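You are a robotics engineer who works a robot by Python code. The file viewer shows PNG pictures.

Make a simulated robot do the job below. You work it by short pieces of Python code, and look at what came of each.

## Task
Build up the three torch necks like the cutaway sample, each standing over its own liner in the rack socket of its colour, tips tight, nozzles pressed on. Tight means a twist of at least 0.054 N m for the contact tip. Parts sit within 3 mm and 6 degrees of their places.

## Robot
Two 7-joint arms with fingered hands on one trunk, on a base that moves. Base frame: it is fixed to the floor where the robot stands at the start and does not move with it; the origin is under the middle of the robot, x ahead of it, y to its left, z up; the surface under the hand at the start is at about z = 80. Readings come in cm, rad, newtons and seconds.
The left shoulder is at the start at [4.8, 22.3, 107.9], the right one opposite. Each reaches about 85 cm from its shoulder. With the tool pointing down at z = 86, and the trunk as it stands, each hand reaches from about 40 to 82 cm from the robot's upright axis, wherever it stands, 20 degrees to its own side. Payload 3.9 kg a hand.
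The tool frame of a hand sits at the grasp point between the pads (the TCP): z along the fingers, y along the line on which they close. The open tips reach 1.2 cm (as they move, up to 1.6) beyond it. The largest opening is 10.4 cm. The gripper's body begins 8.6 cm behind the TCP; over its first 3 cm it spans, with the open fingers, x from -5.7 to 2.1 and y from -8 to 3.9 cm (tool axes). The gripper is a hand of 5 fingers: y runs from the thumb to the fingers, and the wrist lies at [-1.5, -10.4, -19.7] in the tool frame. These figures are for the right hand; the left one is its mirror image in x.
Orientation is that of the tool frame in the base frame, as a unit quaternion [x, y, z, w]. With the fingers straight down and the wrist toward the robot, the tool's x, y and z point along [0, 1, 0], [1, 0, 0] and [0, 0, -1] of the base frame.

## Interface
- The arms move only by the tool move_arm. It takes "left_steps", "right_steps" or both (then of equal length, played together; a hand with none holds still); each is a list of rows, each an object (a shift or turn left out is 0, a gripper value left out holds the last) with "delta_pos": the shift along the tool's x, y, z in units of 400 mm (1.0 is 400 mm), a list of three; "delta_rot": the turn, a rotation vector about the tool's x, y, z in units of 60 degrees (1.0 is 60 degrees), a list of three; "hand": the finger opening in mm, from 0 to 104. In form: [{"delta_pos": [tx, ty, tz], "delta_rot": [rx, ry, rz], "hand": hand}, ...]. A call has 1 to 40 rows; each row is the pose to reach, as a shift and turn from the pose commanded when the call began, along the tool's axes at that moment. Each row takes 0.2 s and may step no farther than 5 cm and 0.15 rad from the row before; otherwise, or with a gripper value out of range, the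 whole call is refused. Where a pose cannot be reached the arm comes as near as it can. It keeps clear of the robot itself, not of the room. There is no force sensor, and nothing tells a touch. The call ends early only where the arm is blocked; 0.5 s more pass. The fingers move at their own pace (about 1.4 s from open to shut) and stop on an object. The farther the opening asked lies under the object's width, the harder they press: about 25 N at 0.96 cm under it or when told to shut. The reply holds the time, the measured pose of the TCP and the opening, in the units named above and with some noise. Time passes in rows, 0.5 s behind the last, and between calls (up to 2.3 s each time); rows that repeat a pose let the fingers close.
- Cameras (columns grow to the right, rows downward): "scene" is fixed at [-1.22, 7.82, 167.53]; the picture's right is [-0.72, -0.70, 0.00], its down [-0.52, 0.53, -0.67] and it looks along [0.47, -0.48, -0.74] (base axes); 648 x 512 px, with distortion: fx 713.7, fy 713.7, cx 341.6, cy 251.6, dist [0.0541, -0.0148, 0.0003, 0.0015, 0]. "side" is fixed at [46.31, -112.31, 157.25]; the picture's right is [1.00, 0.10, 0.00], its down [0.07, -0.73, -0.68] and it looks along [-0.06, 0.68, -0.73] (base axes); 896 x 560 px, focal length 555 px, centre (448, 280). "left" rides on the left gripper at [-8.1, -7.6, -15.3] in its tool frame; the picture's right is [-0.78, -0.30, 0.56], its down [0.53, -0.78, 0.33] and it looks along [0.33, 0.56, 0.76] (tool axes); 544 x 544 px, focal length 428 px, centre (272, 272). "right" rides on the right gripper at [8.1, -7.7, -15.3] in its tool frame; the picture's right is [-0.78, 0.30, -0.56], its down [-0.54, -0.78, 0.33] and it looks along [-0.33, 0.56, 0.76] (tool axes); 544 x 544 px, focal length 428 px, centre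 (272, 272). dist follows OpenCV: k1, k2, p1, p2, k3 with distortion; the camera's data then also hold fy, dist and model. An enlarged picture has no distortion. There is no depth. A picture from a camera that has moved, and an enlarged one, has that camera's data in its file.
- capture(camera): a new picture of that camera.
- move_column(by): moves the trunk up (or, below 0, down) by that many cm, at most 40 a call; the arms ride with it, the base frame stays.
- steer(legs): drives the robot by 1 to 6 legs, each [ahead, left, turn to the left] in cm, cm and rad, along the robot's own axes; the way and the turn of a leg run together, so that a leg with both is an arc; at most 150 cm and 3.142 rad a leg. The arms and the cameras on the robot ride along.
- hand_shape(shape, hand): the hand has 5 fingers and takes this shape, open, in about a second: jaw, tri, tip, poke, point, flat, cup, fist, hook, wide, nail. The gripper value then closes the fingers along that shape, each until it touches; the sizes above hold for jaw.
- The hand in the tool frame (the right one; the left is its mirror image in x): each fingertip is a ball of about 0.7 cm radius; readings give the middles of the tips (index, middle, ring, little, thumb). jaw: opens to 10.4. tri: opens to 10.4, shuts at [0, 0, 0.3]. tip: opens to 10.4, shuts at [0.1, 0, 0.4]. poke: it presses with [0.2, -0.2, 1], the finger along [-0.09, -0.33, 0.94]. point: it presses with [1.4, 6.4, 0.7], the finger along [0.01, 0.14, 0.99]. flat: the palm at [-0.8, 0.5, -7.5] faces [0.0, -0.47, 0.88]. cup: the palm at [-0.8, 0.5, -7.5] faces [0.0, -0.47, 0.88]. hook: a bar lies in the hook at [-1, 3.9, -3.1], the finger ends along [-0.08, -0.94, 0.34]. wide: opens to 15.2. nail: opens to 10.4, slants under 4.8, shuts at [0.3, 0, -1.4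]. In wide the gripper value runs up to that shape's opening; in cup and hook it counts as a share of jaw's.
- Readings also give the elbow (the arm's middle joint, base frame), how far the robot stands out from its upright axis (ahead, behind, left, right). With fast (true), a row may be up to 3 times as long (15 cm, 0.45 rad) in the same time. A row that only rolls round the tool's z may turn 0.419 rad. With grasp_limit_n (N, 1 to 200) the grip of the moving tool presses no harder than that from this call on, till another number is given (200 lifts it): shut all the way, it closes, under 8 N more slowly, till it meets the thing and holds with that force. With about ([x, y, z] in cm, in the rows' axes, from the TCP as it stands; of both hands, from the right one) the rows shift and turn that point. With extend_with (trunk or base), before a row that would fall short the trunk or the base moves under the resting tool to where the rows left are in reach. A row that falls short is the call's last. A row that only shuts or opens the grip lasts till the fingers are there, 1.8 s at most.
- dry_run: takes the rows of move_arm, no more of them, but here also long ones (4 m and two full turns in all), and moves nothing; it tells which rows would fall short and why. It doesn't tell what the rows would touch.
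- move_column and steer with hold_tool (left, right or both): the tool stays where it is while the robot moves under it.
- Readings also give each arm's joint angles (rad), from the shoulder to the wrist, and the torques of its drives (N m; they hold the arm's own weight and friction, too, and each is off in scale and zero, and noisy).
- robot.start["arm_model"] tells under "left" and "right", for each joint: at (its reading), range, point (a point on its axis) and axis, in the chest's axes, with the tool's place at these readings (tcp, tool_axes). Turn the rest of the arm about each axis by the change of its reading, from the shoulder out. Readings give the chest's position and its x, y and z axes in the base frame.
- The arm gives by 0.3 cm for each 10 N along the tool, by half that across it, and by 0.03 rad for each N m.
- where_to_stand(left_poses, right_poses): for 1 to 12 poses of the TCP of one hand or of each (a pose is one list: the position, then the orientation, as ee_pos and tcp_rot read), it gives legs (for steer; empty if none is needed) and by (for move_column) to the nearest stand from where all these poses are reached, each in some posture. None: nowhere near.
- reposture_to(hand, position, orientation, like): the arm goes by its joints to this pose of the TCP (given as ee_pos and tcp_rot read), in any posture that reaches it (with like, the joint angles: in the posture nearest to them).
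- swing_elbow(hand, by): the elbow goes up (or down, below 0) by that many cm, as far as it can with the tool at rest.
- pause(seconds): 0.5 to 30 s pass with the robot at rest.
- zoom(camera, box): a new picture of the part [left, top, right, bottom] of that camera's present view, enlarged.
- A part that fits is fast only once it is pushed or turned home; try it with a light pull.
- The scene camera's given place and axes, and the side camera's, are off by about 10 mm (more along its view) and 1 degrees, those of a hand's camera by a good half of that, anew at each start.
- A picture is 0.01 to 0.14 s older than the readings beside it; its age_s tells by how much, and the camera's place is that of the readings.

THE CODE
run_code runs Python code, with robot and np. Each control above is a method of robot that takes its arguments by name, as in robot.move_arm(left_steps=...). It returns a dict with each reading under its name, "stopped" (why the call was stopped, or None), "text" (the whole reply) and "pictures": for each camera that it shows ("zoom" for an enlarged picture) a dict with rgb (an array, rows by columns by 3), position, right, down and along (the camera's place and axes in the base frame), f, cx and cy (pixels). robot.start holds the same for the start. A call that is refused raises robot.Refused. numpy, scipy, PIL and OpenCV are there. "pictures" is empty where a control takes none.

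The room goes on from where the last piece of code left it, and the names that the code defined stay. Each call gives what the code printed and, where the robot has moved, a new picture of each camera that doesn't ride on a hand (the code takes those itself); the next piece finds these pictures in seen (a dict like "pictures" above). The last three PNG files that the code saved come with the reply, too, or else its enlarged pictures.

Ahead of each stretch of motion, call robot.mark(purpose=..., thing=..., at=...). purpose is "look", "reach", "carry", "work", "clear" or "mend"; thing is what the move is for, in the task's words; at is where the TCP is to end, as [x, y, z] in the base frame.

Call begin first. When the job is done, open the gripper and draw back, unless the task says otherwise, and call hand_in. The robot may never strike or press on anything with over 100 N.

Request:
begin()

```text
The code runs in /workdir/runs/start0.
time_s: 0.0
left_ee_pos: [49.44, -9.67, 105.86]
left_tcp_rot: [0.707, 0.707, 0.0, -0.001]
left_width: 10.37
left_shape: jaw
left_fingertips: [[-0.58, 5.81, 0.31], [1.11, 5.89, 0.44], [2.81, 6.01, 0.06], [4.35, 5.79, -1.88], [-0.04, -5.87, 0.15]]
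left_joint angles: [1.728, -0.084, -1.014, 1.496, 0.827, -2.011, 1.223]
left_joint torques: [10.46, -1.18, 7.8, -0.69, -0.68, 0.14, -0.15]
left_elbow: [37.23, 18.09, 109.83]
right_ee_pos: [29.95, -46.57, 112.24]
right_tcp_rot: [0.707, 0.707, 0.0, -0.002]
right_width: 10.34
right_shape: jaw
right_fingertips: [[0.61, 5.84, 0.35], [-1.13, 5.88, 0.39], [-2.84, 5.94, 0.05], [-4.26, 5.69, -1.86], [0.03, -5.84, 0.14]]
right_joint angles: [1.042, 2.18, -0.401, 1.974, 2.094, -1.288, 0.12]
right_joint torques: [0.14, 7.51, 5.23, -2.48, -0.2, 0.78, -0.08]
right_elbow: [-8.54, -49.77, 120.3]
trunk travel left (down, up): [-20.0, 19.1]
robot x, y, heading: [0.21, 0.32, 0.003]
stands out: [57.0, 41.5, 28.0, 56.8]
chest position: [0.78, -0.22, 108.26]
chest axes: [[0.9913, 0.0003, -0.1317], [0.0, 1.0, 0.0025], [0.1317, -0.0025, 0.9913]]
at 0 s; pictures: scene, side
```

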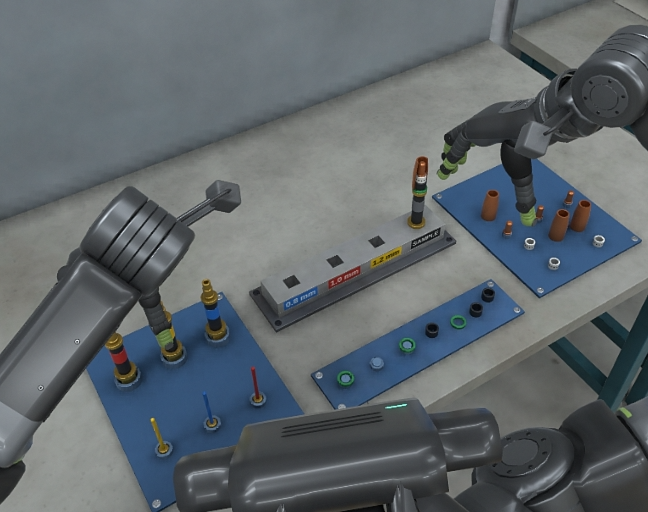

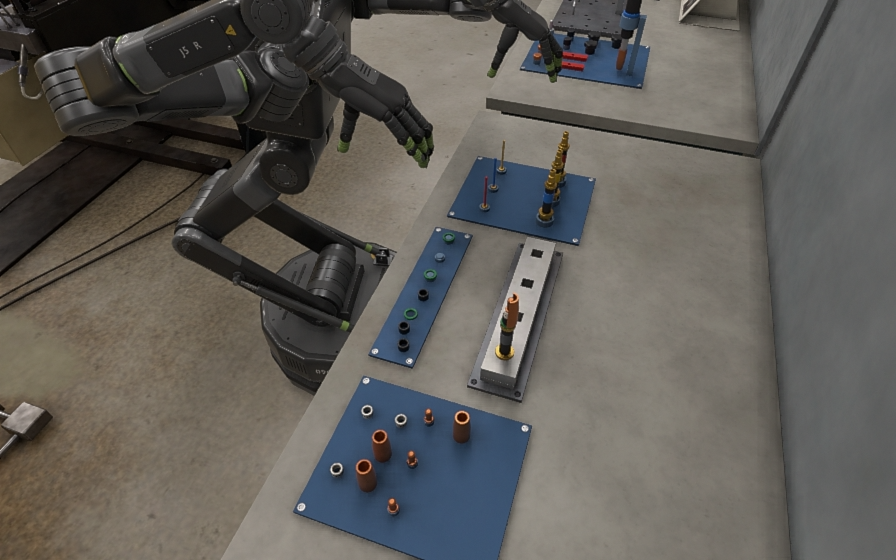

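```python
from PIL import Image
import cv2, json
def save(p,name,scale=1):
    im=Image.fromarray(p['rgb'])
    if scale!=1: im=im.resize((int(im.width*scale),int(im.height*scale)),Image.LANCZOS)
    im.save(name)
print(robot.start.keys())
print(robot.start['arm_model'])
for k,v in robot.start['pictures'].items():
    print(k,{a:b for a,b in v.items() if a!='rgb'})
Z={}
def zoom(cam,box,name):
    r=robot.zoom(camera=cam,box=box)
    p=r['pictures']['zoom']; Z[name]=p; save(p,name+'.png')
    print(name,p['rgb'].shape,{a:b for a,b in p.items() if a!='rgb'})
    return p
zoom('scene',[375,145,465,235],'s_sample')
zoom('side',[470,285,555,370],'d_sample')
zoom('scene',[80,265,290,475],'s_necks')
```

```text
dict_keys(['stopped', 'text', 'time_s', 'left_ee_pos', 'left_tcp_rot', 'left_width', 'left_shape', 'left_fingertips', 'left_joint angles', 'left_joint torques', 'left_elbow', 'right_ee_pos', 'right_tcp_rot', 'right_width', 'right_shape', 'right_fingertips', 'right_joint angles', 'right_joint torques', 'right_elbow', 'trunk travel left (down, up)', 'robot x, y, heading', 'stands out', 'chest position', 'chest axes', 'pictures', 'arm_model'])
{'left': {'at': [1.72857, -0.0843, -1.01421, 1.49575, 0.82729, -2.01097, 1.22348], 'range': [[-1.15192, 2.96706], [-0.40143, 2.56563], [-2.56563, 2.56563], [0.03491, 2.51327], [-2.86234, 2.86234], [-2.00713, 2.00713], [-3.00197, 3.00197]], 'point': [[3.95, 15.62, 0.02], [3.96, 22.57, 0.0], [13.63, 21.75, 1.55], [35.88, 18.13, 6.18], [37.1, 9.88, 11.47], [35.46, -7.58, 22.23], [39.32, -7.59, 18.31]], 'axis': [[-0.0003, -1.0, 0.0025], [-0.1576, 0.0025, 0.9875], [-0.984, 0.0841, -0.1572], [0.0897, -0.5285, -0.8442], [0.0798, 0.8487, -0.5229], [-0.6701, -0.3427, -0.6585], [-0.7017, 0.0029, 0.7125]], 'slides': [False, False, False, False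, False, False, False], 'tcp': [48.4, -9.15, 4.05], 'tool_axes': [[0.0002, 1.0, -0.0038], [0.9913, 0.0003, 0.1316], [0.1316, -0.0038, -0.9913]]}, 'right': {'at': [1.04231, 2.17974, -0.40177, 1.97449, 2.09457, -1.2877, 0.12078], 'range': [[-1.15192, 2.96706], [-0.40143, 2.56563], [-2.56563, 2.56563], [0.03491, 2.51327], [-2.86234, 2.86234], [-2.00713, 2.00713], [-3.00197, 3.00197]], 'point': [[3.94, -15.09, 0.09], [3.94, -22.04, 0.11], [-0.92, -30.09, 2.96], [-10.77, -49.32, 10.89], [-2.63, -49.87, 16.46], [15.37, -47.46, 26.1], [19.23, -47.47, 22.18]], 'axis': [[-0.0003, -1.0, 0.0025], [-0.5038, -0.002, -0.8638], [-0.4944, -0.8193, 0.2902], [-0.4548, 0.5284, 0.7169], [0.8754, 0.1174, 0.4689], [0.0858, -0.9924, 0.0882], [0.7012, -0.0027, -0.7129]], 'slides': [False, False, False, False, False, False, False], 'tcp': [28.31, -46.03, 7.91], 'tool_axes': [[0.0, 1.0, -0.0038], [0.9914, 0.0005, 0.131], [0.131, -0.0038, -0.9914]]}}
scene {'position': array([ -1.22,   7.82, 167.53]), 'right': array([-0.7162, -0.6979,  0.    ]), 'down': array([-0.5168,  0.5304, -0.672 ]), 'along': array([ 0.469 , -0.4813, -0.7405]), 'f': 713.7, 'cx': 341.6, 'cy': 251.6, 'fy': 713.7, 'dist': array([ 0.0541, -0.0148,  0.0003,  0.0015,  0.    ]), 'model': 'radial', 'age_s': 0.042}
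right {'position': array([ 22.24, -38.38, 127.41]), 'right': array([ 0.2956, -0.7768,  0.5561]), 'down': array([-0.7771, -0.5341, -0.3328]), 'along': array([ 0.5555, -0.3338, -0.7615]), 'f': 428.5, 'cx': 272.0, 'cy': 272.0, 'age_s': 0.037}
left {'position': array([ 41.85, -17.76, 121.01]), 'right': array([-0.2956, -0.7764, -0.5566]), 'down': array([-0.7769,  0.5345, -0.3329]), 'along': array([ 0.5559,  0.334 , -0.7611]), 'f': 428.5, 'cx': 272.0, 'cy': 272.0, 'age_s': 0.045}
side {'position': array([  46.31, -112.31,  157.25]), 'right': array([0.9954, 0.0954, 0.    ]), 'down': array([ 0.07  , -0.7311, -0.6787]), 'along': array([-0.0647,  0.6756, -0.7344]), 'f': 554.6, 'cx': 448.0, 'cy': 280.0, 'age_s': 0.04}
s_sample (513, 648, 3) {'position': array([ -1.22,   7.82, 167.53]), 'right': array([-0.7162, -0.6979,  0.    ]), 'down': array([-0.5168,  0.5304, -0.672 ]), 'along': array([ 0.469 , -0.4813, -0.7405]), 'f': 4074.2, 'cx': -122.6, 'cy': 607.6, 'age_s': 0.042}
d_sample (560, 896, 3) {'position': array([  46.31, -112.31,  157.25]), 'right': array([0.9954, 0.0954, 0.    ]), 'down': array([ 0.07  , -0.7311, -0.6787]), 'along': array([-0.0647,  0.6756, -0.7344]), 'f': 3653.8, 'cx': 23.1, 'cy': -32.9, 'age_s': 0.04}
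s_necks (513, 648, 3) {'position': array([ -1.22,   7.82, 167.53]), 'right': array([-0.7162, -0.6979,  0.    ]), 'down': array([-0.5168,  0.5304, -0.672 ]), 'along': array([ 0.469 , -0.4813, -0.7405]), 'f': 1753.1, 'cx': 706.6, 'cy': -32.7, 'age_s': 0.042}
at 0 s; pictures: s_sample.png, d_sample.png, s_necks.png
```

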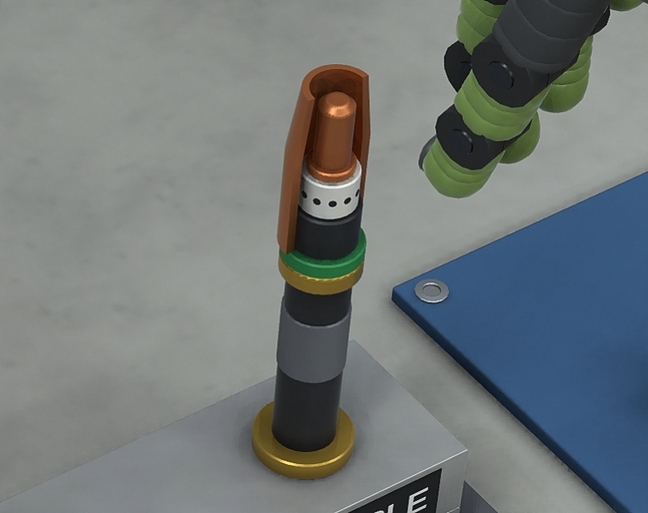

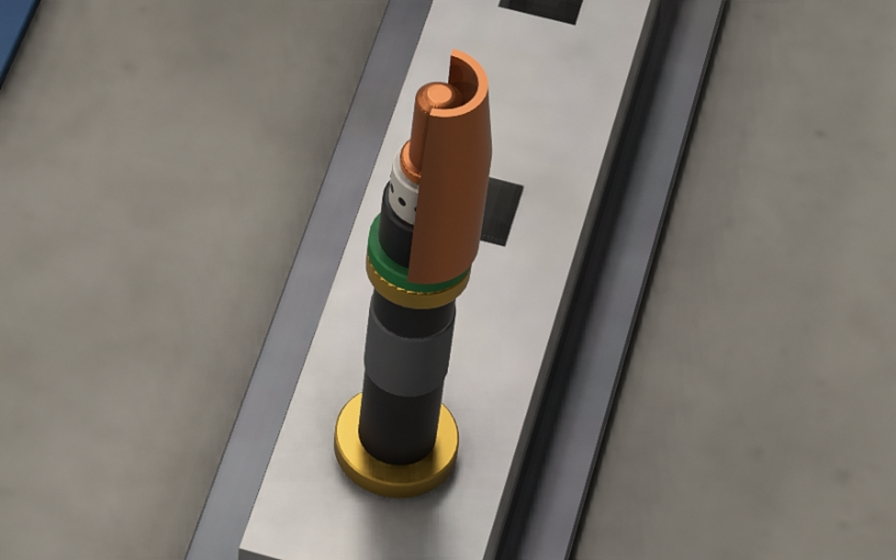

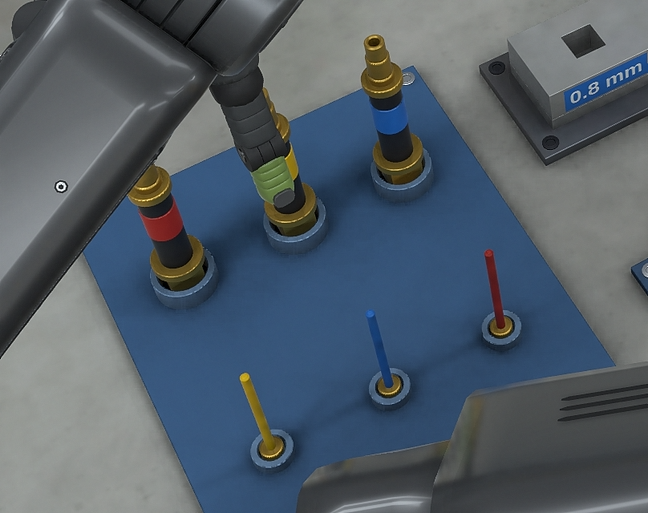

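```python
zoom('scene',[325,275,510,400],'s_strip')
zoom('scene',[470,175,620,285],'s_tips')
zoom('side',[320,395,490,525],'d_tips')
```

```text
s_strip (513, 648, 3) {'position': array([ -1.22,   7.82, 167.53]), 'right': array([-0.7162, -0.6979,  0.    ]), 'down': array([-0.5168,  0.5304, -0.672 ]), 'along': array([ 0.469 , -0.4813, -0.7405]), 'f': 2508.3, 'cx': 58.4, 'cy': -44.6, 'age_s': 0.042}
s_tips (513, 648, 3) {'position': array([ -1.22,   7.82, 167.53]), 'right': array([-0.7162, -0.6979,  0.    ]), 'down': array([-0.5168,  0.5304, -0.672 ]), 'along': array([ 0.469 , -0.4813, -0.7405]), 'f': 3128.5, 'cx': -561.2, 'cy': 350.9, 'age_s': 0.042}
d_tips (560, 896, 3) {'position': array([  46.31, -112.31,  157.25]), 'right': array([0.9954, 0.0954, 0.    ]), 'down': array([ 0.07  , -0.7311, -0.6787]), 'along': array([-0.0647,  0.6756, -0.7344]), 'f': 2389.0, 'cx': 633.2, 'cy': -495.4, 'age_s': 0.04}
at 0 s; pictures: s_strip.png, s_tips.png, d_tips.png
```

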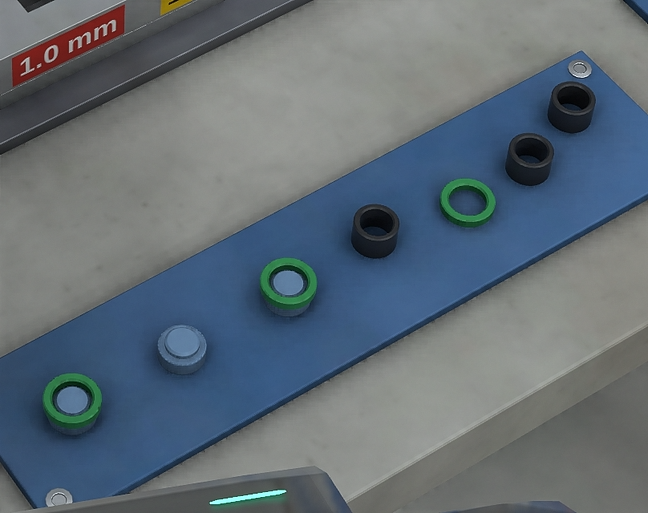

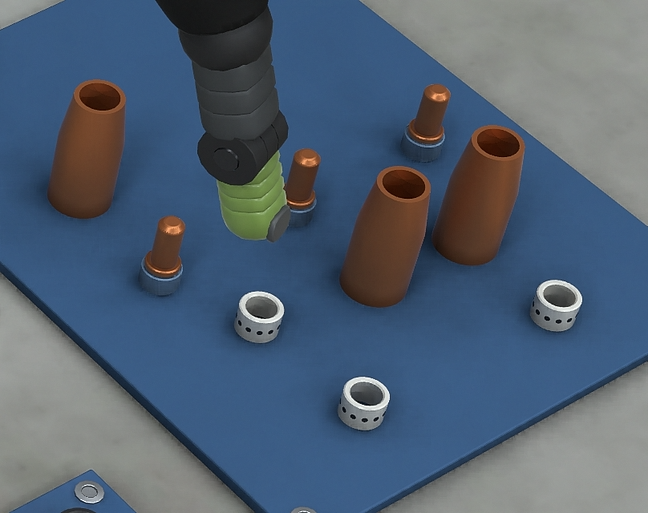

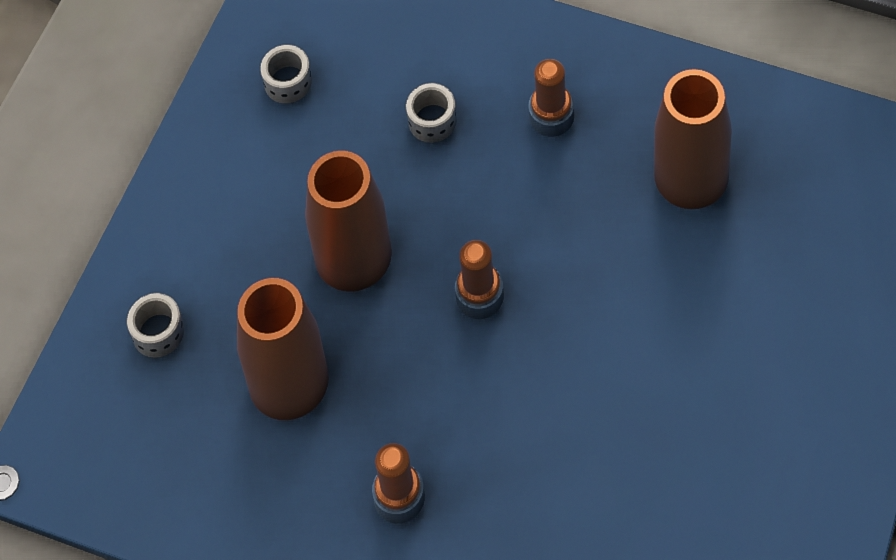

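```python
zoom('side',[370,225,490,360],'d_strip')
zoom('side',[470,120,600,235],'d_necks')
zoom('scene',[245,200,460,335],'s_rack')
```

```text
d_strip (560, 896, 3) {'position': array([  46.31, -112.31,  157.25]), 'right': array([0.9954, 0.0954, 0.    ]), 'down': array([ 0.07  , -0.7311, -0.6787]), 'along': array([-0.0647,  0.6756, -0.7344]), 'f': 2300.5, 'cx': 522.7, 'cy': 228.1, 'age_s': 0.04}
d_necks (560, 896, 3) {'position': array([  46.31, -112.31,  157.25]), 'right': array([0.9954, 0.0954, 0.    ]), 'down': array([ 0.07  , -0.7311, -0.6787]), 'along': array([-0.0647,  0.6756, -0.7344]), 'f': 2700.6, 'cx': 24.3, 'cy': 779.1, 'age_s': 0.04}
s_rack (513, 648, 3) {'position': array([ -1.22,   7.82, 167.53]), 'right': array([-0.7162, -0.6979,  0.    ]), 'down': array([-0.5168,  0.5304, -0.672 ]), 'along': array([ 0.469 , -0.4813, -0.7405]), 'f': 2154.2, 'cx': 291.4, 'cy': 208.7, 'age_s': 0.042}
at 0 s; pictures: d_strip.png, d_necks.png, s_rack.png
```

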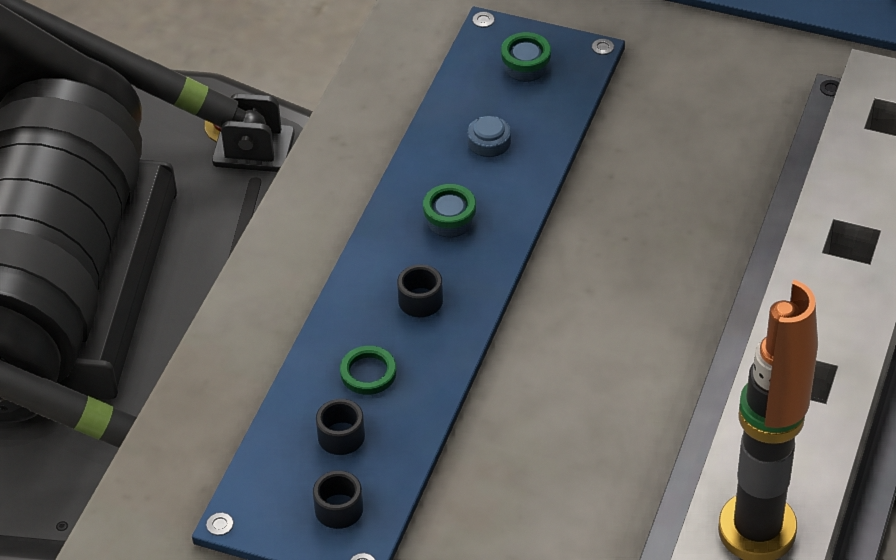

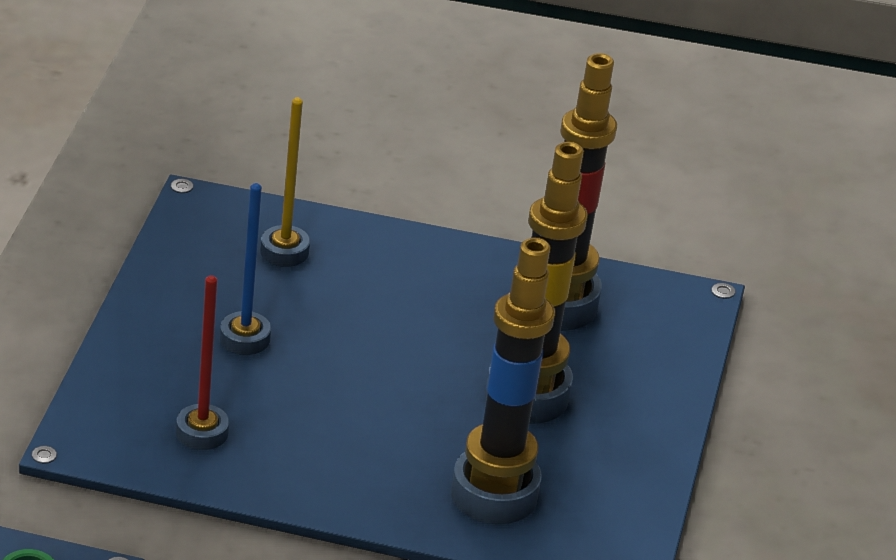

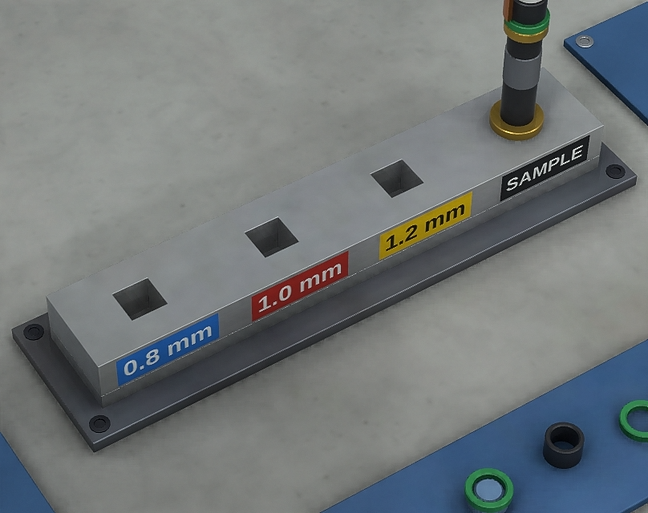

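```python
P={}
def cap(cam,name,scale=1.6):
    r=robot.capture(camera=cam); p=r['pictures'][cam]; P[name]=p; save(p,name+'.png',scale); return p
cap('left','l0');cap('right','r0')
import inspect
print([m for m in dir(robot) if not m.startswith('_')])
```

```text
['Refused', 'start']
at 0 s; pictures: l0.png, r0.png
```

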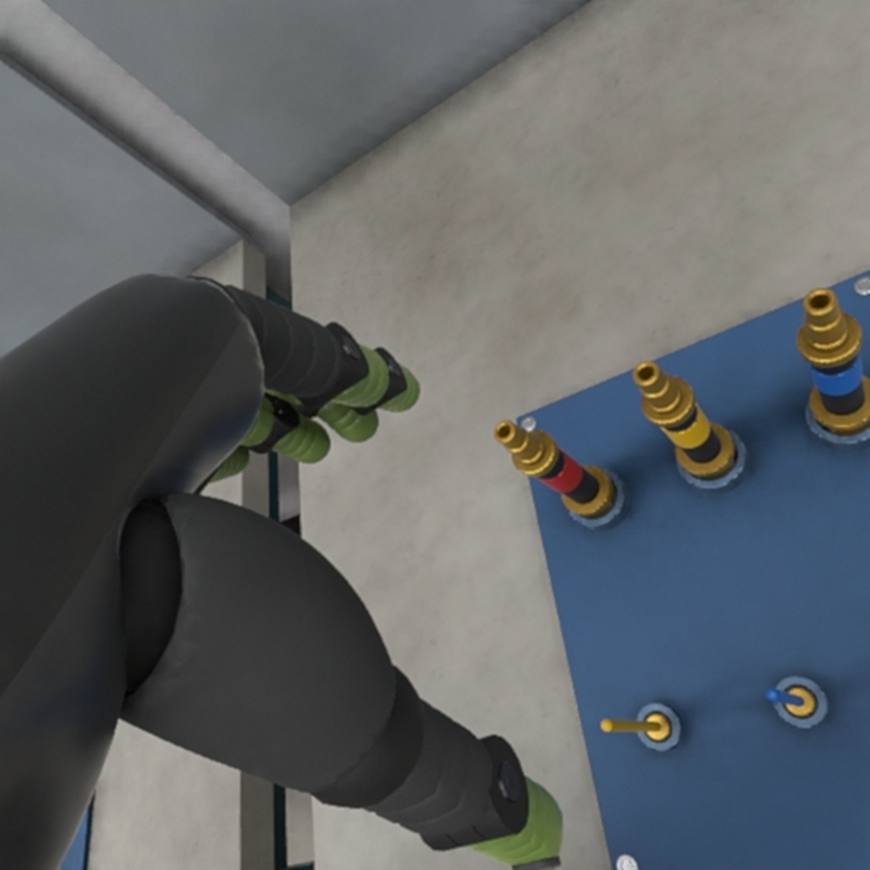

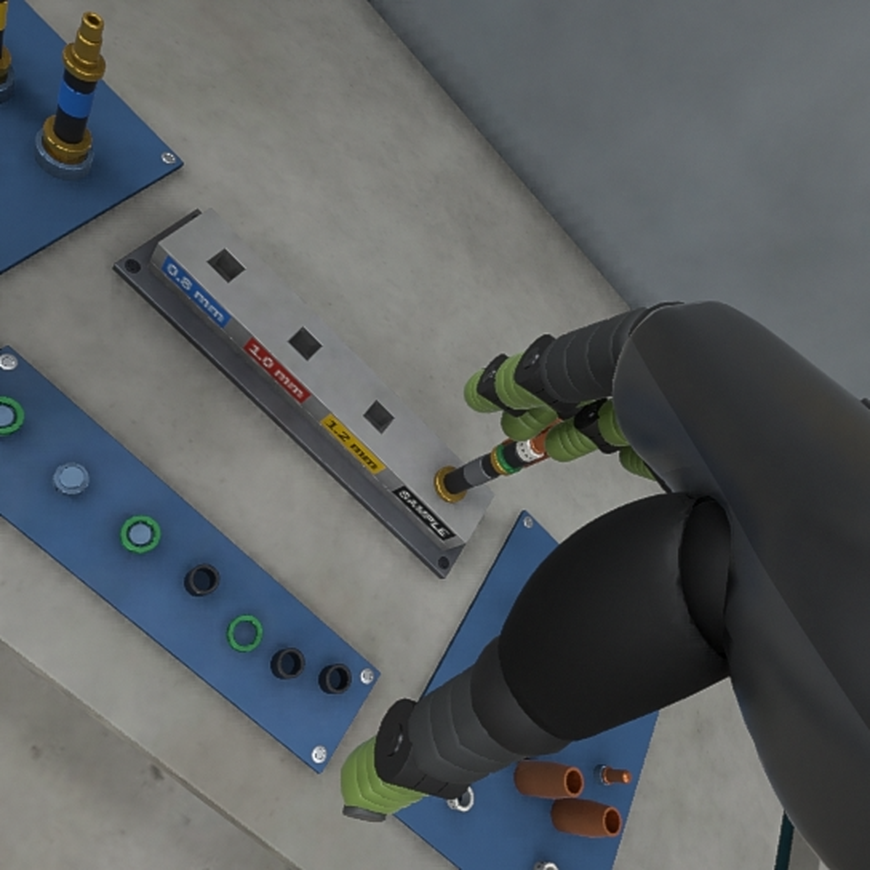

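```python
import time
from scipy.spatial.transform import Rotation as Rot
from scipy.optimize import least_squares
np.set_printoptions(precision=3,suppress=True,linewidth=160)
def camR(p):
    R=np.stack([p['right'],p['down'],p['along']],1).astype(float)
    u,s,vt=np.linalg.svd(R); return u@vt
def norm_xy(p,u,v):
    if 'dist' in p and p['dist'] is not None:
        K=np.array([[p['f'],0,p['cx']],[0,p.get('fy',p['f']),p['cy']],[0,0,1]])
        return cv2.undistortPoints(np.array([[[u,v]]],float),K,np.array(p['dist'],float))[0,0]
    return np.array([(u-p['cx'])/p['f'],(v-p['cy'])/p['f']])
CAL={c:np.zeros(6) for c in ['scene','side','left','right']}
def pose(p,cam,cal=None):
    c=(cal or CAL)[cam]; R=camR(p)
    return np.array(p['position'],float)+R@c[:3], R@Rot.from_rotvec(c[3:]).as_matrix()
def ray(p,cam,u,v):
    o,R=pose(p,cam); d=R@np.append(norm_xy(p,u,v),1); return o,d/np.linalg.norm(d)
def onz(p,cam,u,v,z):
    o,d=ray(p,cam,u,v); return o+d*(z-o[2])/d[2]
def proj(p,cam,X):
    o,R=pose(p,cam); q=(np.atleast_2d(X)-o)@R
    if 'dist' in p and p['dist'] is not None:
        K=np.array([[p['f'],0,p['cx']],[0,p.get('fy',p['f']),p['cy']],[0,0,1]])
        uv=cv2.projectPoints(q.astype(float),np.zeros(3),np.zeros(3),K,np.array(p['dist'],float))[0][:,0]
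    else:
        uv=q[:,:2]/q[:,2:]*p['f']+[p['cx'],p['cy']]
    return uv[0] if np.ndim(X)==1 else uv
def tri(rs):
    A=np.zeros((3,3));b=np.zeros(3)
    for o,d in rs:
        M=np.eye(3)-np.outer(d,d);A+=M;b+=M@o
    X=np.linalg.solve(A,b)
    return X,[round(float(np.linalg.norm(np.cross(X-o,d))),2) for o,d in rs]
S0=robot.start['pictures']
full={c:S0[c] for c in S0}
init={
'A_fr':{'scene':(220,297),'side':(575,240),'right':(168/1.6,158/1.6),'left':(864/1.6,286/1.6)},
'A_fl':{'side':(591,180),'left':(529/1.6,424/1.6)},
'A_nl':{'scene':(157,503),'side':(480,158),'left':(626/1.6,863/1.6)},
'S_fl':{'scene':(319,375),'side':(468,236),'right':(8/1.6,361/1.6)},
'S_nl':{'scene':(342,406),'side':(438,230)},
'S_fr':{'scene':(490,284),'side':(409,361),'right':(367/1.6,676/1.6)},
'S_nr':{'scene':(518,311),'side':(375,351),'right':(319/1.6,754/1.6)},
'B_fl':{'scene':(440,196),'side':(525,428),'right':(528/1.6,522/1.6)},
'B_nl':{'scene':(540,291),'side':(366,380)},
'B_nr':{'scene':(636,239),'side':(301,507)},
}
for k,o in init.items():
    print(k,*tri([ray(full[c],c,*uv) for c,uv in o.items()]))
```

```text
A_fr [ 63.068 -28.525  80.366] [1.89, 0.96, 0.98, 0.26]
A_fl [68.817 -6.606 79.213] [0.37, 0.37]
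A_nl [41.976 -2.051 80.421] [1.1, 1.37, 0.76]
S_fl [ 41.539 -29.447  80.259] [1.65, 0.96, 0.69]
S_nl [ 35.144 -28.182  80.111] [1.09, 1.09]
S_fr [ 34.16  -60.642  80.02 ] [1.55, 0.73, 0.91]
S_nr [ 28.041 -59.227  79.952] [1.7, 0.84, 0.98]
B_fl [ 53.193 -71.042  80.119] [2.0, 0.91, 1.11]
B_nl [ 27.233 -64.721  79.646] [1.1, 1.1]
B_nr [ 22.194 -85.578  79.254] [1.04, 1.04]
at 0 s; pictures: none, as the robot has not moved
```

```python
SZ={'scene':(648,512),'side':(896,560),'left':(544,544),'right':(544,544)}
def zat(cam,u,v,mag=6):
    W,H=SZ[cam]; w=W/mag;h=H/mag
    l=min(max(u-w/2,0),W-w);t=min(max(v-h/2,0),H-h)
    r=robot.zoom(camera=cam,box=[int(round(l)),int(round(t)),int(round(l+w)),int(round(t+h))])
    p=r['pictures']['zoom'];p['cam']=cam
    return p
def to_zoom(pf,u,v,pz):
    n=norm_xy(pf,u,v); return n*pz['f']+[pz['cx'],pz['cy']]
def crop(p,c,r,s=1):
    x,y=int(round(c[0])),int(round(c[1]))
    im=np.pad(p['rgb'],((r,r),(r,r),(0,0)))[max(y,0):y+2*r,max(x,0):x+2*r]
    return im
def montage(ims,name,cols=5,size=200):
    rows=(len(ims)+cols-1)//cols
    M=np.zeros((rows*size,cols*size,3),np.uint8)
    for i,im in enumerate(ims):
        M[(i//cols)*size:(i//cols+1)*size,(i%cols)*size:(i%cols+1)*size]=cv2.resize(im,(size,size),interpolation=cv2.INTER_CUBIC)
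    Image.fromarray(M).save(name)
def screw(pz,c,r=45):
    im=pz['rgb'].astype(float)
    x,y=int(c[0]),int(c[1]); x0,y0=max(x-r,0),max(y-r,0)
    sub=im[y0:y+r,x0:x+r]
    ratio=cv2.GaussianBlur(sub[...,0],(0,0),0.7)
    bl=(sub[...,2]-sub[...,0])>30
    b=np.median(ratio[bl]); 
    from scipy import ndimage as ni
    best=None
    th=b+0.45*(np.percentile(ratio[r//2:3*r//2,r//2:3*r//2],90)-b)
    m=ni.binary_fill_holes(ratio>th)
    m=ni.binary_opening(m,iterations=3)
    lab,n=ni.label(m)
    for i in range(1,n+1):
        ys,xs=np.nonzero(lab==i)
        if len(xs)<80 or xs.min()==0 or ys.min()==0 or xs.max()==m.shape[1]-1 or ys.max()==m.shape[0]-1: continue
        d=np.hypot(xs.mean()+x0-c[0],ys.mean()+y0-c[1])
        if best is None or d<best[0]: best=(d,np.array([xs.mean()+x0,ys.mean()+y0]),len(xs))
    return best
OBS=[] # (landmark, cam, picture-meta, normalized xy, weight)
def meta(p): return {k:v for k,v in p.items() if k!='rgb'}
ims=[]
for k,o in init.items():
    for c,uv in o.items():
        pz=zat(c,*uv); cz=to_zoom(full[c],*uv,pz)
        b=screw(pz,cz)
        im=pz['rgb'].copy()
        if b is not None:
            cv2.drawMarker(im,tuple(int(round(t)) for t in b[1]),(255,0,0),cv2.MARKER_CROSS,8,1)
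            OBS.append([k,c,meta(pz),norm_xy(pz,*b[1]),1.0])
        cr=crop({'rgb':im},cz,45).copy(); cr=cv2.resize(cr,(180,180)); cv2.putText(cr,k+c[:3],(2,12),0,0.45,(255,255,0),1)
        ims.append(cr)
        print(k,c,None if b is None else (round(b[0],1),b[2]))
montage(ims,'m.png',7,180)
```

```text
A_fr scene None
A_fr side (np.float64(2.0), 537)
A_fr right (np.float64(2.6), 1667)
A_fr left None
A_fl side (np.float64(3.7), 385)
A_fl left (np.float64(1.1), 2046)
A_nl scene (np.float64(4.7), 1955)
A_nl side (np.float64(1.4), 344)
A_nl left None
S_fl scene (np.float64(1.0), 1296)
S_fl side (np.float64(4.8), 525)
S_fl right None
S_nl scene None
S_nl side (np.float64(3.8), 511)
S_fr scene (np.float64(2.6), 920)
S_fr side (np.float64(1.9), 944)
S_fr right (np.float64(2.1), 1906)
S_nr scene (np.float64(11.2), 986)
S_nr side (np.float64(1.1), 910)
S_nr right (np.float64(3.6), 2457)
B_fl scene (np.float64(6.5), 675)
B_fl side (np.float64(2.6), 1237)
B_fl right (np.float64(2.5), 1058)
B_nl scene (np.float64(5.6), 926)
B_nl side (np.float64(4.5), 1036)
B_nr scene (np.float64(8.5), 803)
B_nr side (np.float64(1.5), 1689)
at 0 s; pictures: m.png
```

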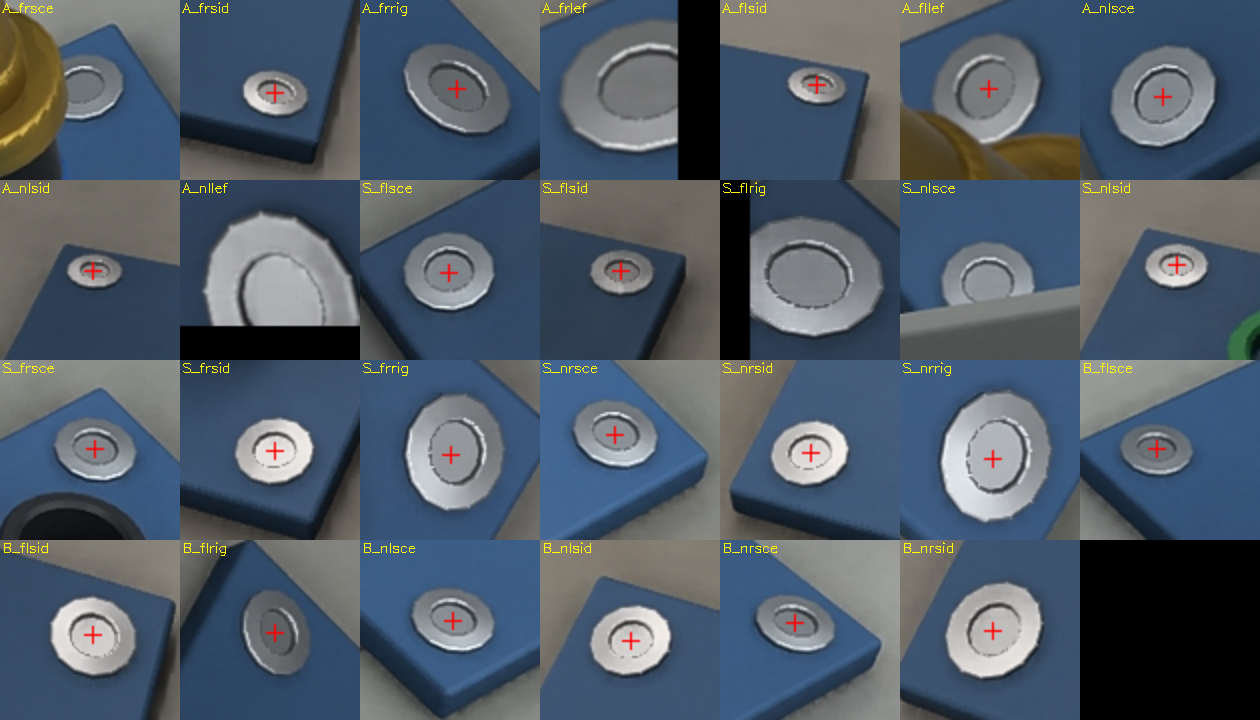

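```python
LM={}
def bundle(verbose=True,extra=None):
    names=sorted({o[0] for o in OBS})
    for n in names:
        if n not in LM:
            rs=[]
            for o in OBS:
                if o[0]==n:
                    oo,R=pose(o[2],o[1]); d=R@np.append(o[3],1); rs.append((oo,d/np.linalg.norm(d)))
            LM[n]=tri(rs)[0] if len(rs)>1 else rs[0][0]+rs[0][1]*(80.5-rs[0][0][2])/rs[0][1][2]
    cams=['scene','side','left','right']
    # one pose-noise unknown per distinct hand-camera stand
    keys=sorted({(o[1],o[2].get('stand',0)) for o in OBS if o[1] in('left','right')})
    x0=np.concatenate([CAL[c] for c in cams]+[LM[n] for n in names]+[np.zeros(6*len(keys))])
    ni={n:24+3*i for i,n in enumerate(names)}; ki={k:24+3*len(names)+6*i for i,k in enumerate(keys)}
    pre=[(np.array(o[2]['position'],float),camR(o[2])) for o in OBS]
    def res(x,det=False):
        out=[];e=[]
        Rc={c:Rot.from_rotvec(x[6*i+3:6*i+6]).as_matrix() for i,c in enumerate(cams)}
        Rk={k:Rot.from_rotvec(x[i+3:i+6]).as_matrix() for k,i in ki.items()}
        for o,(p0,R0) in zip(OBS,pre):
            ci=6*cams.index(o[1]); oo=p0+R0@x[ci:ci+3]; R=R0@Rc[o[1]]
            k=(o[1],o[2].get('stand',0))
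            if k in ki: oo=oo+x[ki[k]:ki[k]+3]; R=Rk[k]@R
            q=(x[ni[o[0]]:ni[o[0]]+3]-oo)@R
            r=(q[:2]/q[2]-o[3])*q[2]
            e.append(r); out.append(r/0.02*o[4])
        if det: return e
        for i,c in enumerate(cams):
            s=np.array([0.7,0.7,1.3,0.012,0.012,0.012])*(1 if i<2 else 0.55)
            out.append(x[6*i:6*i+6]/s)
        for k,i in ki.items(): out.append(x[i:i+6]/np.array([POSN]*3+[ROTN]*3))
        for grp in PLANES:
            zs=np.array([x[ni[n]+2] for n in names if n.startswith(grp)])
            if len(zs)>1: out.append((zs-zs.mean())/0.02)
        if extra: out.append(extra({n:x[ni[n]:ni[n]+3] for n in names}))
        return np.concatenate(out)
    s=least_squares(res,x0,loss='soft_l1',f_scale=2.0,x_scale='jac',max_nfev=60)
    x=s.x
    for i,c in enumerate(cams): CAL[c]=x[6*i:6*i+6]
    for n in names: LM[n]=x[ni[n]:ni[n]+3]
    global STAND; STAND={k:x[i:i+6] for k,i in ki.items()}
    if verbose:
        cov=np.linalg.pinv(s.jac.T@s.jac); sd=np.sqrt(np.diag(cov))
        for i,c in enumerate(cams): print(c,CAL[c][:3],np.degrees(CAL[c][3:]),'sd',sd[6*i:6*i+3],np.degrees(sd[6*i+3:6*i+6]))
        for n in names: print(n,LM[n],sd[ni[n]:ni[n]+3])
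        e=res(x,True)
        print('rms',np.sqrt(np.mean(np.square(e))),[(o[0],o[1],o[2].get('stand',0),round(float(np.linalg.norm(r)),3)) for o,r in zip(OBS,e) if np.linalg.norm(r)>0.04])
POSN=0.04;ROTN=0.002
PLANES=[('A_','S_','B_')]
bundle()
socks={'blue':{'scene':(291,281),'side':(537,254),'right':(226/1.6,264/1.6)},'red':{'scene':(335,261),'side':(527,283),'right':(304/1.6,343/1.6)},'yellow':{'scene':(377,241),'side':(519,317),'right':(379/1.6,415/1.6)}}
ims=[];SK={}
for k,o in socks.items():
    for c,uv in o.items():
        pz=zat(c,*uv); cz=to_zoom(full[c],*uv,pz); SK[k,c]=(pz,cz)
        ims.append(crop(pz,cz,80))
montage(ims,'m.png',3,400)
for c in ['left','right']: print(P[c[0]+'0']['position'],full[c]['position'],P[c[0]+'0']['along'],full[c]['along'])
print(SK['blue','right'][0]['position'],SK['red','right'][0]['position'])
```

```text
scene [-0.218 -0.023 -1.077] [ 0.696 -0.641 -0.388] sd [0.443 0.375 0.805] [0.138 0.187 0.196]
side [-0.138 -0.006  0.472] [ 0.206 -0.403 -0.317] sd [0.528 0.551 0.836] [0.061 0.232 0.222]
left [ 0.181 -0.272 -0.103] [ 0.217  0.149 -0.026] sd [0.338 0.344 0.711] [0.356 0.348 0.378]
right [-0.199 -0.003 -0.257] [-0.432 -0.03  -0.31 ] sd [0.316 0.317 0.47 ] [0.308 0.224 0.224]
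A_fl [67.532 -7.738 80.999] [0.567 0.466 0.683]
A_fr [ 62.901 -28.302  81.007] [0.511 0.348 0.683]
A_nl [42.137 -1.979 80.999] [0.425 0.47  0.685]
B_fl [ 53.328 -70.724  80.995] [0.457 0.477 0.684]
B_nl [ 27.92 -64.99  81.  ] [0.381 0.424 0.683]
B_nr [ 23.284 -85.555  81.002] [0.423 0.591 0.684]
S_fl [ 41.272 -29.297  81.   ] [0.388 0.314 0.682]
S_fr [ 34.23  -60.508  80.998] [0.377 0.392 0.682]
S_nl [ 35.269 -27.936  81.   ] [0.374 0.319 0.683]
S_nr [ 28.225 -59.158  81.002] [0.373 0.384 0.683]
rms 0.00473479673686073 []
[ 41.85 -17.76 121.01] [ 41.85 -17.76 121.01] [ 0.556  0.334 -0.761] [ 0.556  0.334 -0.761]
[ 22.24 -38.38 127.41] [ 22.24 -38.38 127.41] [ 0.555 -0.334 -0.761] [ 0.555 -0.334 -0.761]
[ 22.24 -38.38 127.41] [ 22.24 -38.38 127.41]
at 0 s; pictures: m.png
```

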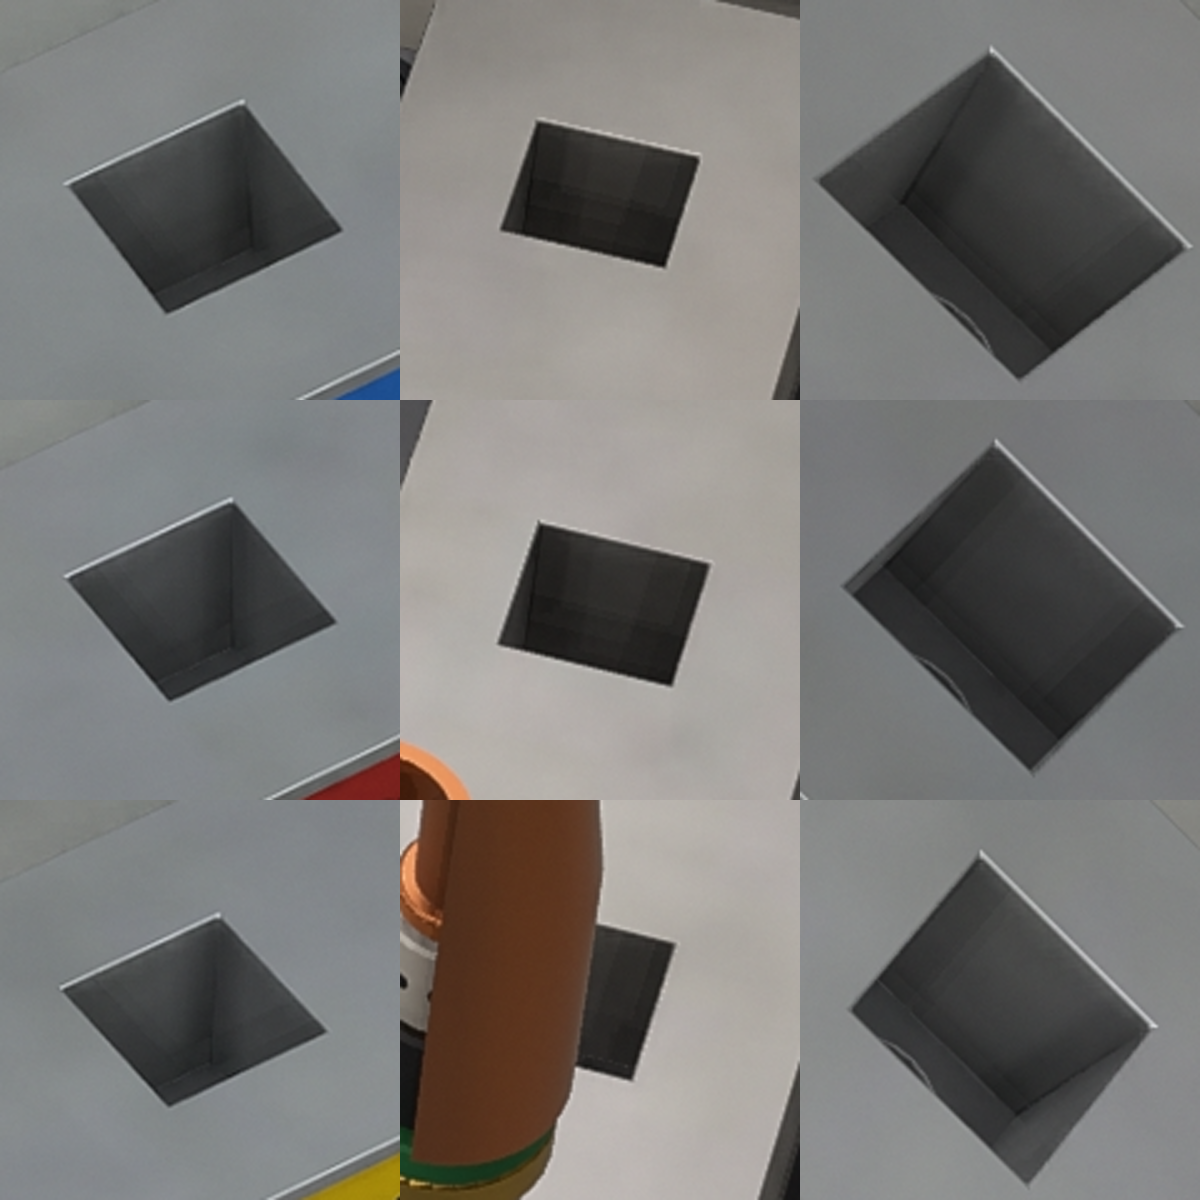

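```python
clicks={('blue','scene'):dict(fr=(243,100),fl=(65,184),nl=(166,314),nr=(342,230)),
('blue','side'):dict(nl=(537,120),fl=(700,155),fr=(666,268),nr=(500,230)),
('blue','right'):dict(fl=(991,47),fr=(1192,247),nr=(1021,381),nl=(815,179)),
('red','scene'):dict(fr=(232,498),fl=(65,577),nl=(169,701),nr=(336,622)),
('red','side'):dict(nl=(539,521),fl=(711,563),fr=(672,686),nr=(498,644)),
('red','right'):dict(fl=(996,439),fr=(1184,627),nr=(1033,773),nl=(843,586)),
('yellow','scene'):dict(fr=(219,913),fl=(60,988),nl=(169,1107),nr=(327,1032)),
('yellow','side'):dict(fl=(676,943),fr=(633,1080)),
('yellow','right'):dict(fl=(981,851),fr=(1157,1027),nr=(1028,1186),nl=(849,1009))}
for (k,c),d in clicks.items():
    pz,cz=SK[k,c]
    for n,(mx,my) in d.items():
        uv=np.round(cz)-80+(np.array([mx%400,my%400])+0.5)/2.5-0.5
        OBS.append(['K_'+k+'_'+n,c,meta(pz),norm_xy(pz,*uv),0.8])
PLANES=[('A_','S_','B_'),('K_',)]
bundle()
for k in socks:
    c=[LM['K_%s_%s'%(k,n)] for n in ['nl','fl','fr','nr']]
    print(k,np.mean(c,0),[round(np.linalg.norm(c[i]-c[(i+1)%4]),3) for i in range(4)])
zoom('left',[290,160,544,414],'l_necks')
zoom('left',[350,380,544,500],'l_liners')
zoom('right',[0,0,120,120],'r_neck')
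```

```text
scene [-0.004  0.086 -1.091] [ 0.723 -0.696 -0.362] sd [0.422 0.358 0.806] [0.12  0.184 0.194]
side [-0.258  0.119  0.412] [ 0.192 -0.376 -0.349] sd [0.516 0.535 0.832] [0.051 0.218 0.213]
left [ 0.232 -0.235 -0.123] [ 0.189  0.19  -0.022] sd [0.342 0.333 0.712] [0.348 0.352 0.378]
right [-0.179 -0.181 -0.287] [-0.693 -0.079 -0.386] sd [0.308 0.289 0.469] [0.22  0.189 0.219]
A_fl [67.499 -7.759 80.862] [0.559 0.459 0.66 ]
A_fr [ 62.863 -28.329  80.861] [0.505 0.344 0.659]
A_nl [42.073 -2.03  80.863] [0.411 0.468 0.661]
B_fl [ 53.283 -70.834  80.865] [0.458 0.471 0.661]
B_nl [ 27.846 -65.099  80.862] [0.377 0.414 0.659]
B_nr [ 23.208 -85.681  80.86 ] [0.425 0.58  0.66 ]
K_blue_fl [ 56.039 -35.807  84.383] [0.45  0.316 0.628]
K_blue_fr [ 55.585 -37.889  84.382] [0.447 0.315 0.628]
K_blue_nl [ 53.991 -35.364  84.378] [0.437 0.313 0.628]
K_blue_nr [ 53.535 -37.416  84.379] [0.434 0.312 0.628]
K_red_fl [ 54.296 -43.588  84.381] [0.439 0.321 0.628]
K_red_fr [ 53.834 -45.652  84.385] [0.437 0.326 0.628]
K_red_nl [ 52.236 -43.126  84.384] [0.427 0.317 0.628]
K_red_nr [ 51.781 -45.168  84.379] [0.424 0.322 0.628]
K_yellow_fl [ 52.547 -51.347  84.38 ] [0.432 0.346 0.628]
K_yellow_fr [ 52.086 -53.408  84.384] [0.43  0.355 0.628]
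K_yellow_nl [ 50.478 -50.883  84.382] [0.42  0.341 0.628]
K_yellow_nr [ 50.02  -52.925  84.379] [0.419 0.351 0.628]
S_fl [ 41.209 -29.376  80.867] [0.377 0.309 0.659]
S_fr [ 34.163 -60.61   80.861] [0.373 0.384 0.659]
S_nl [ 35.2   -28.008  80.863] [0.361 0.315 0.66 ]
S_nr [ 28.146 -59.258  80.863] [0.368 0.375 0.659]
rms 0.0051787309862721675 []
blue [ 54.787 -36.619  84.38 ] [np.float64(2.095), np.float64(2.13), np.float64(2.104), np.float64(2.102)]
red [ 53.037 -44.383  84.382] [np.float64(2.112), np.float64(2.115), np.float64(2.11), np.float64(2.092)]
yellow [ 51.283 -52.141  84.381] [np.float64(2.121), np.float64(2.112), np.float64(2.121), np.float64(2.092)]
l_necks (544, 544, 3) {'position': array([ 41.85, -17.76, 121.01]), 'right': array([-0.296, -0.776, -0.557]), 'down': array([-0.777,  0.534, -0.333]), 'along': array([ 0.556,  0.334, -0.761]), 'f': 917.7, 'cx': -38.6, 'cy': 239.9, 'age_s': 0.045}
l_liners (544, 544, 3) {'position': array([ 41.85, -17.76, 121.01]), 'right': array([-0.296, -0.776, -0.557]), 'down': array([-0.777,  0.534, -0.333]), 'along': array([ 0.556,  0.334, -0.761]), 'f': 1201.5, 'cx': -218.7, 'cy': -199.1, 'age_s': 0.045}
r_neck (544, 544, 3) {'position': array([ 22.24, -38.38, 127.41]), 'right': array([ 0.296, -0.777,  0.556]), 'down': array([-0.777, -0.534, -0.333]), 'along': array([ 0.555, -0.334, -0.761]), 'f': 1942.4, 'cx': 1233.1, 'cy': 1233.1, 'age_s': 0.037}
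at 0 s; pictures: l_necks.png, l_liners.png, r_neck.png
```

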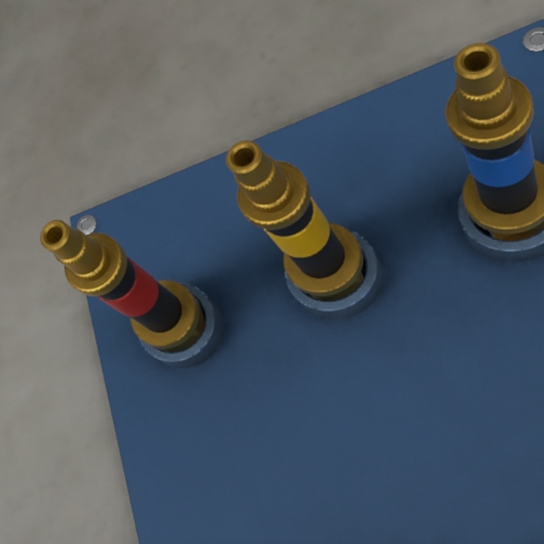

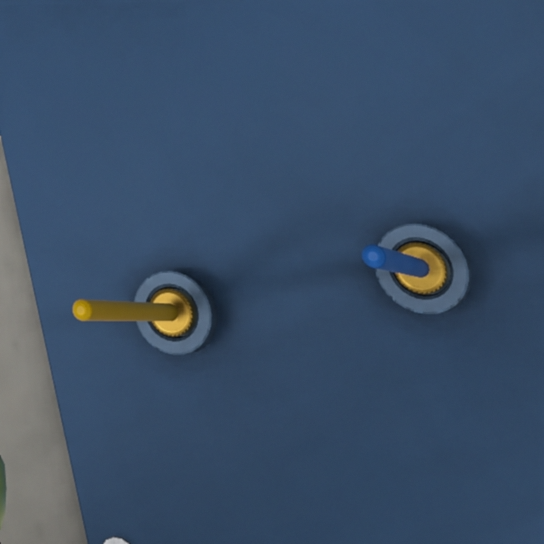

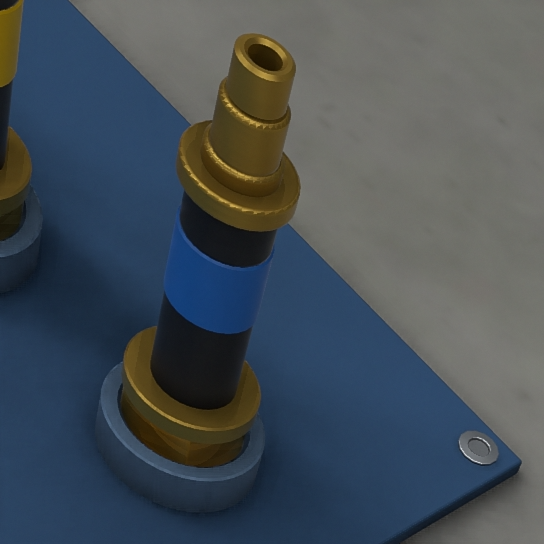

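```python
def fromzoom(pz,cam,u,v):
    # pixel in the full picture for a zoom pixel
    n=norm_xy(pz,u,v); pf=full[cam]
    o,R=pose(pz,cam); return proj(pf,cam,o+R@np.append(n,1)*50)
rough={
'N_blue':[('s_necks','scene',374,42),('d_necks','side',535,245),('l_necks','left',477,61),('r_neck','right',265,56)],
'N_yellow':[('d_necks','side',569,149),('l_necks','left',243,157)],
'N_red':[('d_necks','side',600,60),('l_necks','left',54,235)],
'L_yellow':[('s_necks','scene',245,378),('d_necks','side',297,101),('l_liners','left',82,310)],
'L_blue':[('s_necks','scene',371,314),('d_necks','side',256,187),('l_liners','left',373,257)],
'L_red':[('s_necks','scene',490,254),('d_necks','side',211,279)],
}
R0={}
for k,l in rough.items():
    X,e=tri([ray(Z[n],c,u,v) for n,c,u,v in l]); R0[k]=X; print(k,X,e)
def look(cam,X,mag=6,pf=None):
    pf=pf or full[cam]
    uv=proj(pf,cam,np.array(X,float)); return zat(cam,*uv,mag)
def rect(pz,cam,xy,z0,z1,hw=2.0,ppc=80,grid=True,lab=True):
    o,R=pose(pz,cam); h=np.array([xy[0]-o[0],xy[1]-o[1],0.]);h/=np.linalg.norm(h); r=np.array([h[1],-h[0],0])
    s=np.arange(-hw*ppc,hw*ppc)/ppc; z=z1-np.arange((z1-z0)*ppc)/ppc
    S,Zz=np.meshgrid(s,z); X=np.stack([xy[0]+S*r[0],xy[1]+S*r[1],Zz],-1).reshape(-1,3)
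    uv=proj(pz,cam,X).reshape(len(z),len(s),2).astype(np.float32)
    im=cv2.remap(pz['rgb'],uv[...,0],uv[...,1],cv2.INTER_CUBIC)
    im=(255*(im/255.)**0.7).astype(np.uint8)
    if grid:
        ov=im.copy()
        for zz in np.arange(np.ceil(z0*2)/2,z1,0.5):
            y=int(round((z1-zz)*ppc)); cv2.line(ov,(0,y),(im.shape[1],y),(255,255,255) if zz%1==0 else (0,255,255),1)
        for ss in np.arange(-np.floor(hw*2)/2,hw,0.5):
            x=int(round((ss+hw)*ppc)); cv2.line(ov,(x,0),(x,im.shape[0]),(255,0,0) if ss==0 else (255,255,255),1)
        im=cv2.addWeighted(im,0.7,ov,0.3,0)
        for zz in np.arange(np.ceil(z0),z1,1):
            cv2.putText(im,'%d'%zz,(0,int(round((z1-zz)*ppc))-2),0,0.45,(255,255,0),1)
    return im
def hcat(ims,name):
    H=max(i.shape[0] for i in ims)
    Image.fromarray(np.hstack([np.pad(i,((0,H-i.shape[0]),(0,4),(0,0))) for i in ims])).save(name)
X=R0['N_blue']
hcat([rect(look(c,X-[0,0,6],m),c,X,79,95) for c,m in [('scene',5),('side',4.5),('right',4)]],'m.png')
ims=[]
for k,c in [('L_red','scene'),('L_red','side'),('L_blue','side'),('L_yellow','side')]:
    X=R0[k]; ims.append(rect(look(c,X-[0,0,3.5]),c,X,79,90,1.5,100))
hcat(ims,'m2.png')
```

```text
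N_blue [ 56.636 -23.48   93.855] [0.22, 0.11, 0.36, 0.13]
N_yellow [ 58.191 -16.795  93.846] [0.1, 0.1]
N_red [59.781 -9.759 93.701] [0.05, 0.05]
L_yellow [47.    -6.909 89.031] [0.14, 0.23, 0.36]
L_blue [ 45.466 -13.81   89.069] [0.18, 0.25, 0.39]
L_red [ 44.107 -20.466  89.029] [0.06, 0.06]
at 0 s; pictures: m.png, m2.png
```

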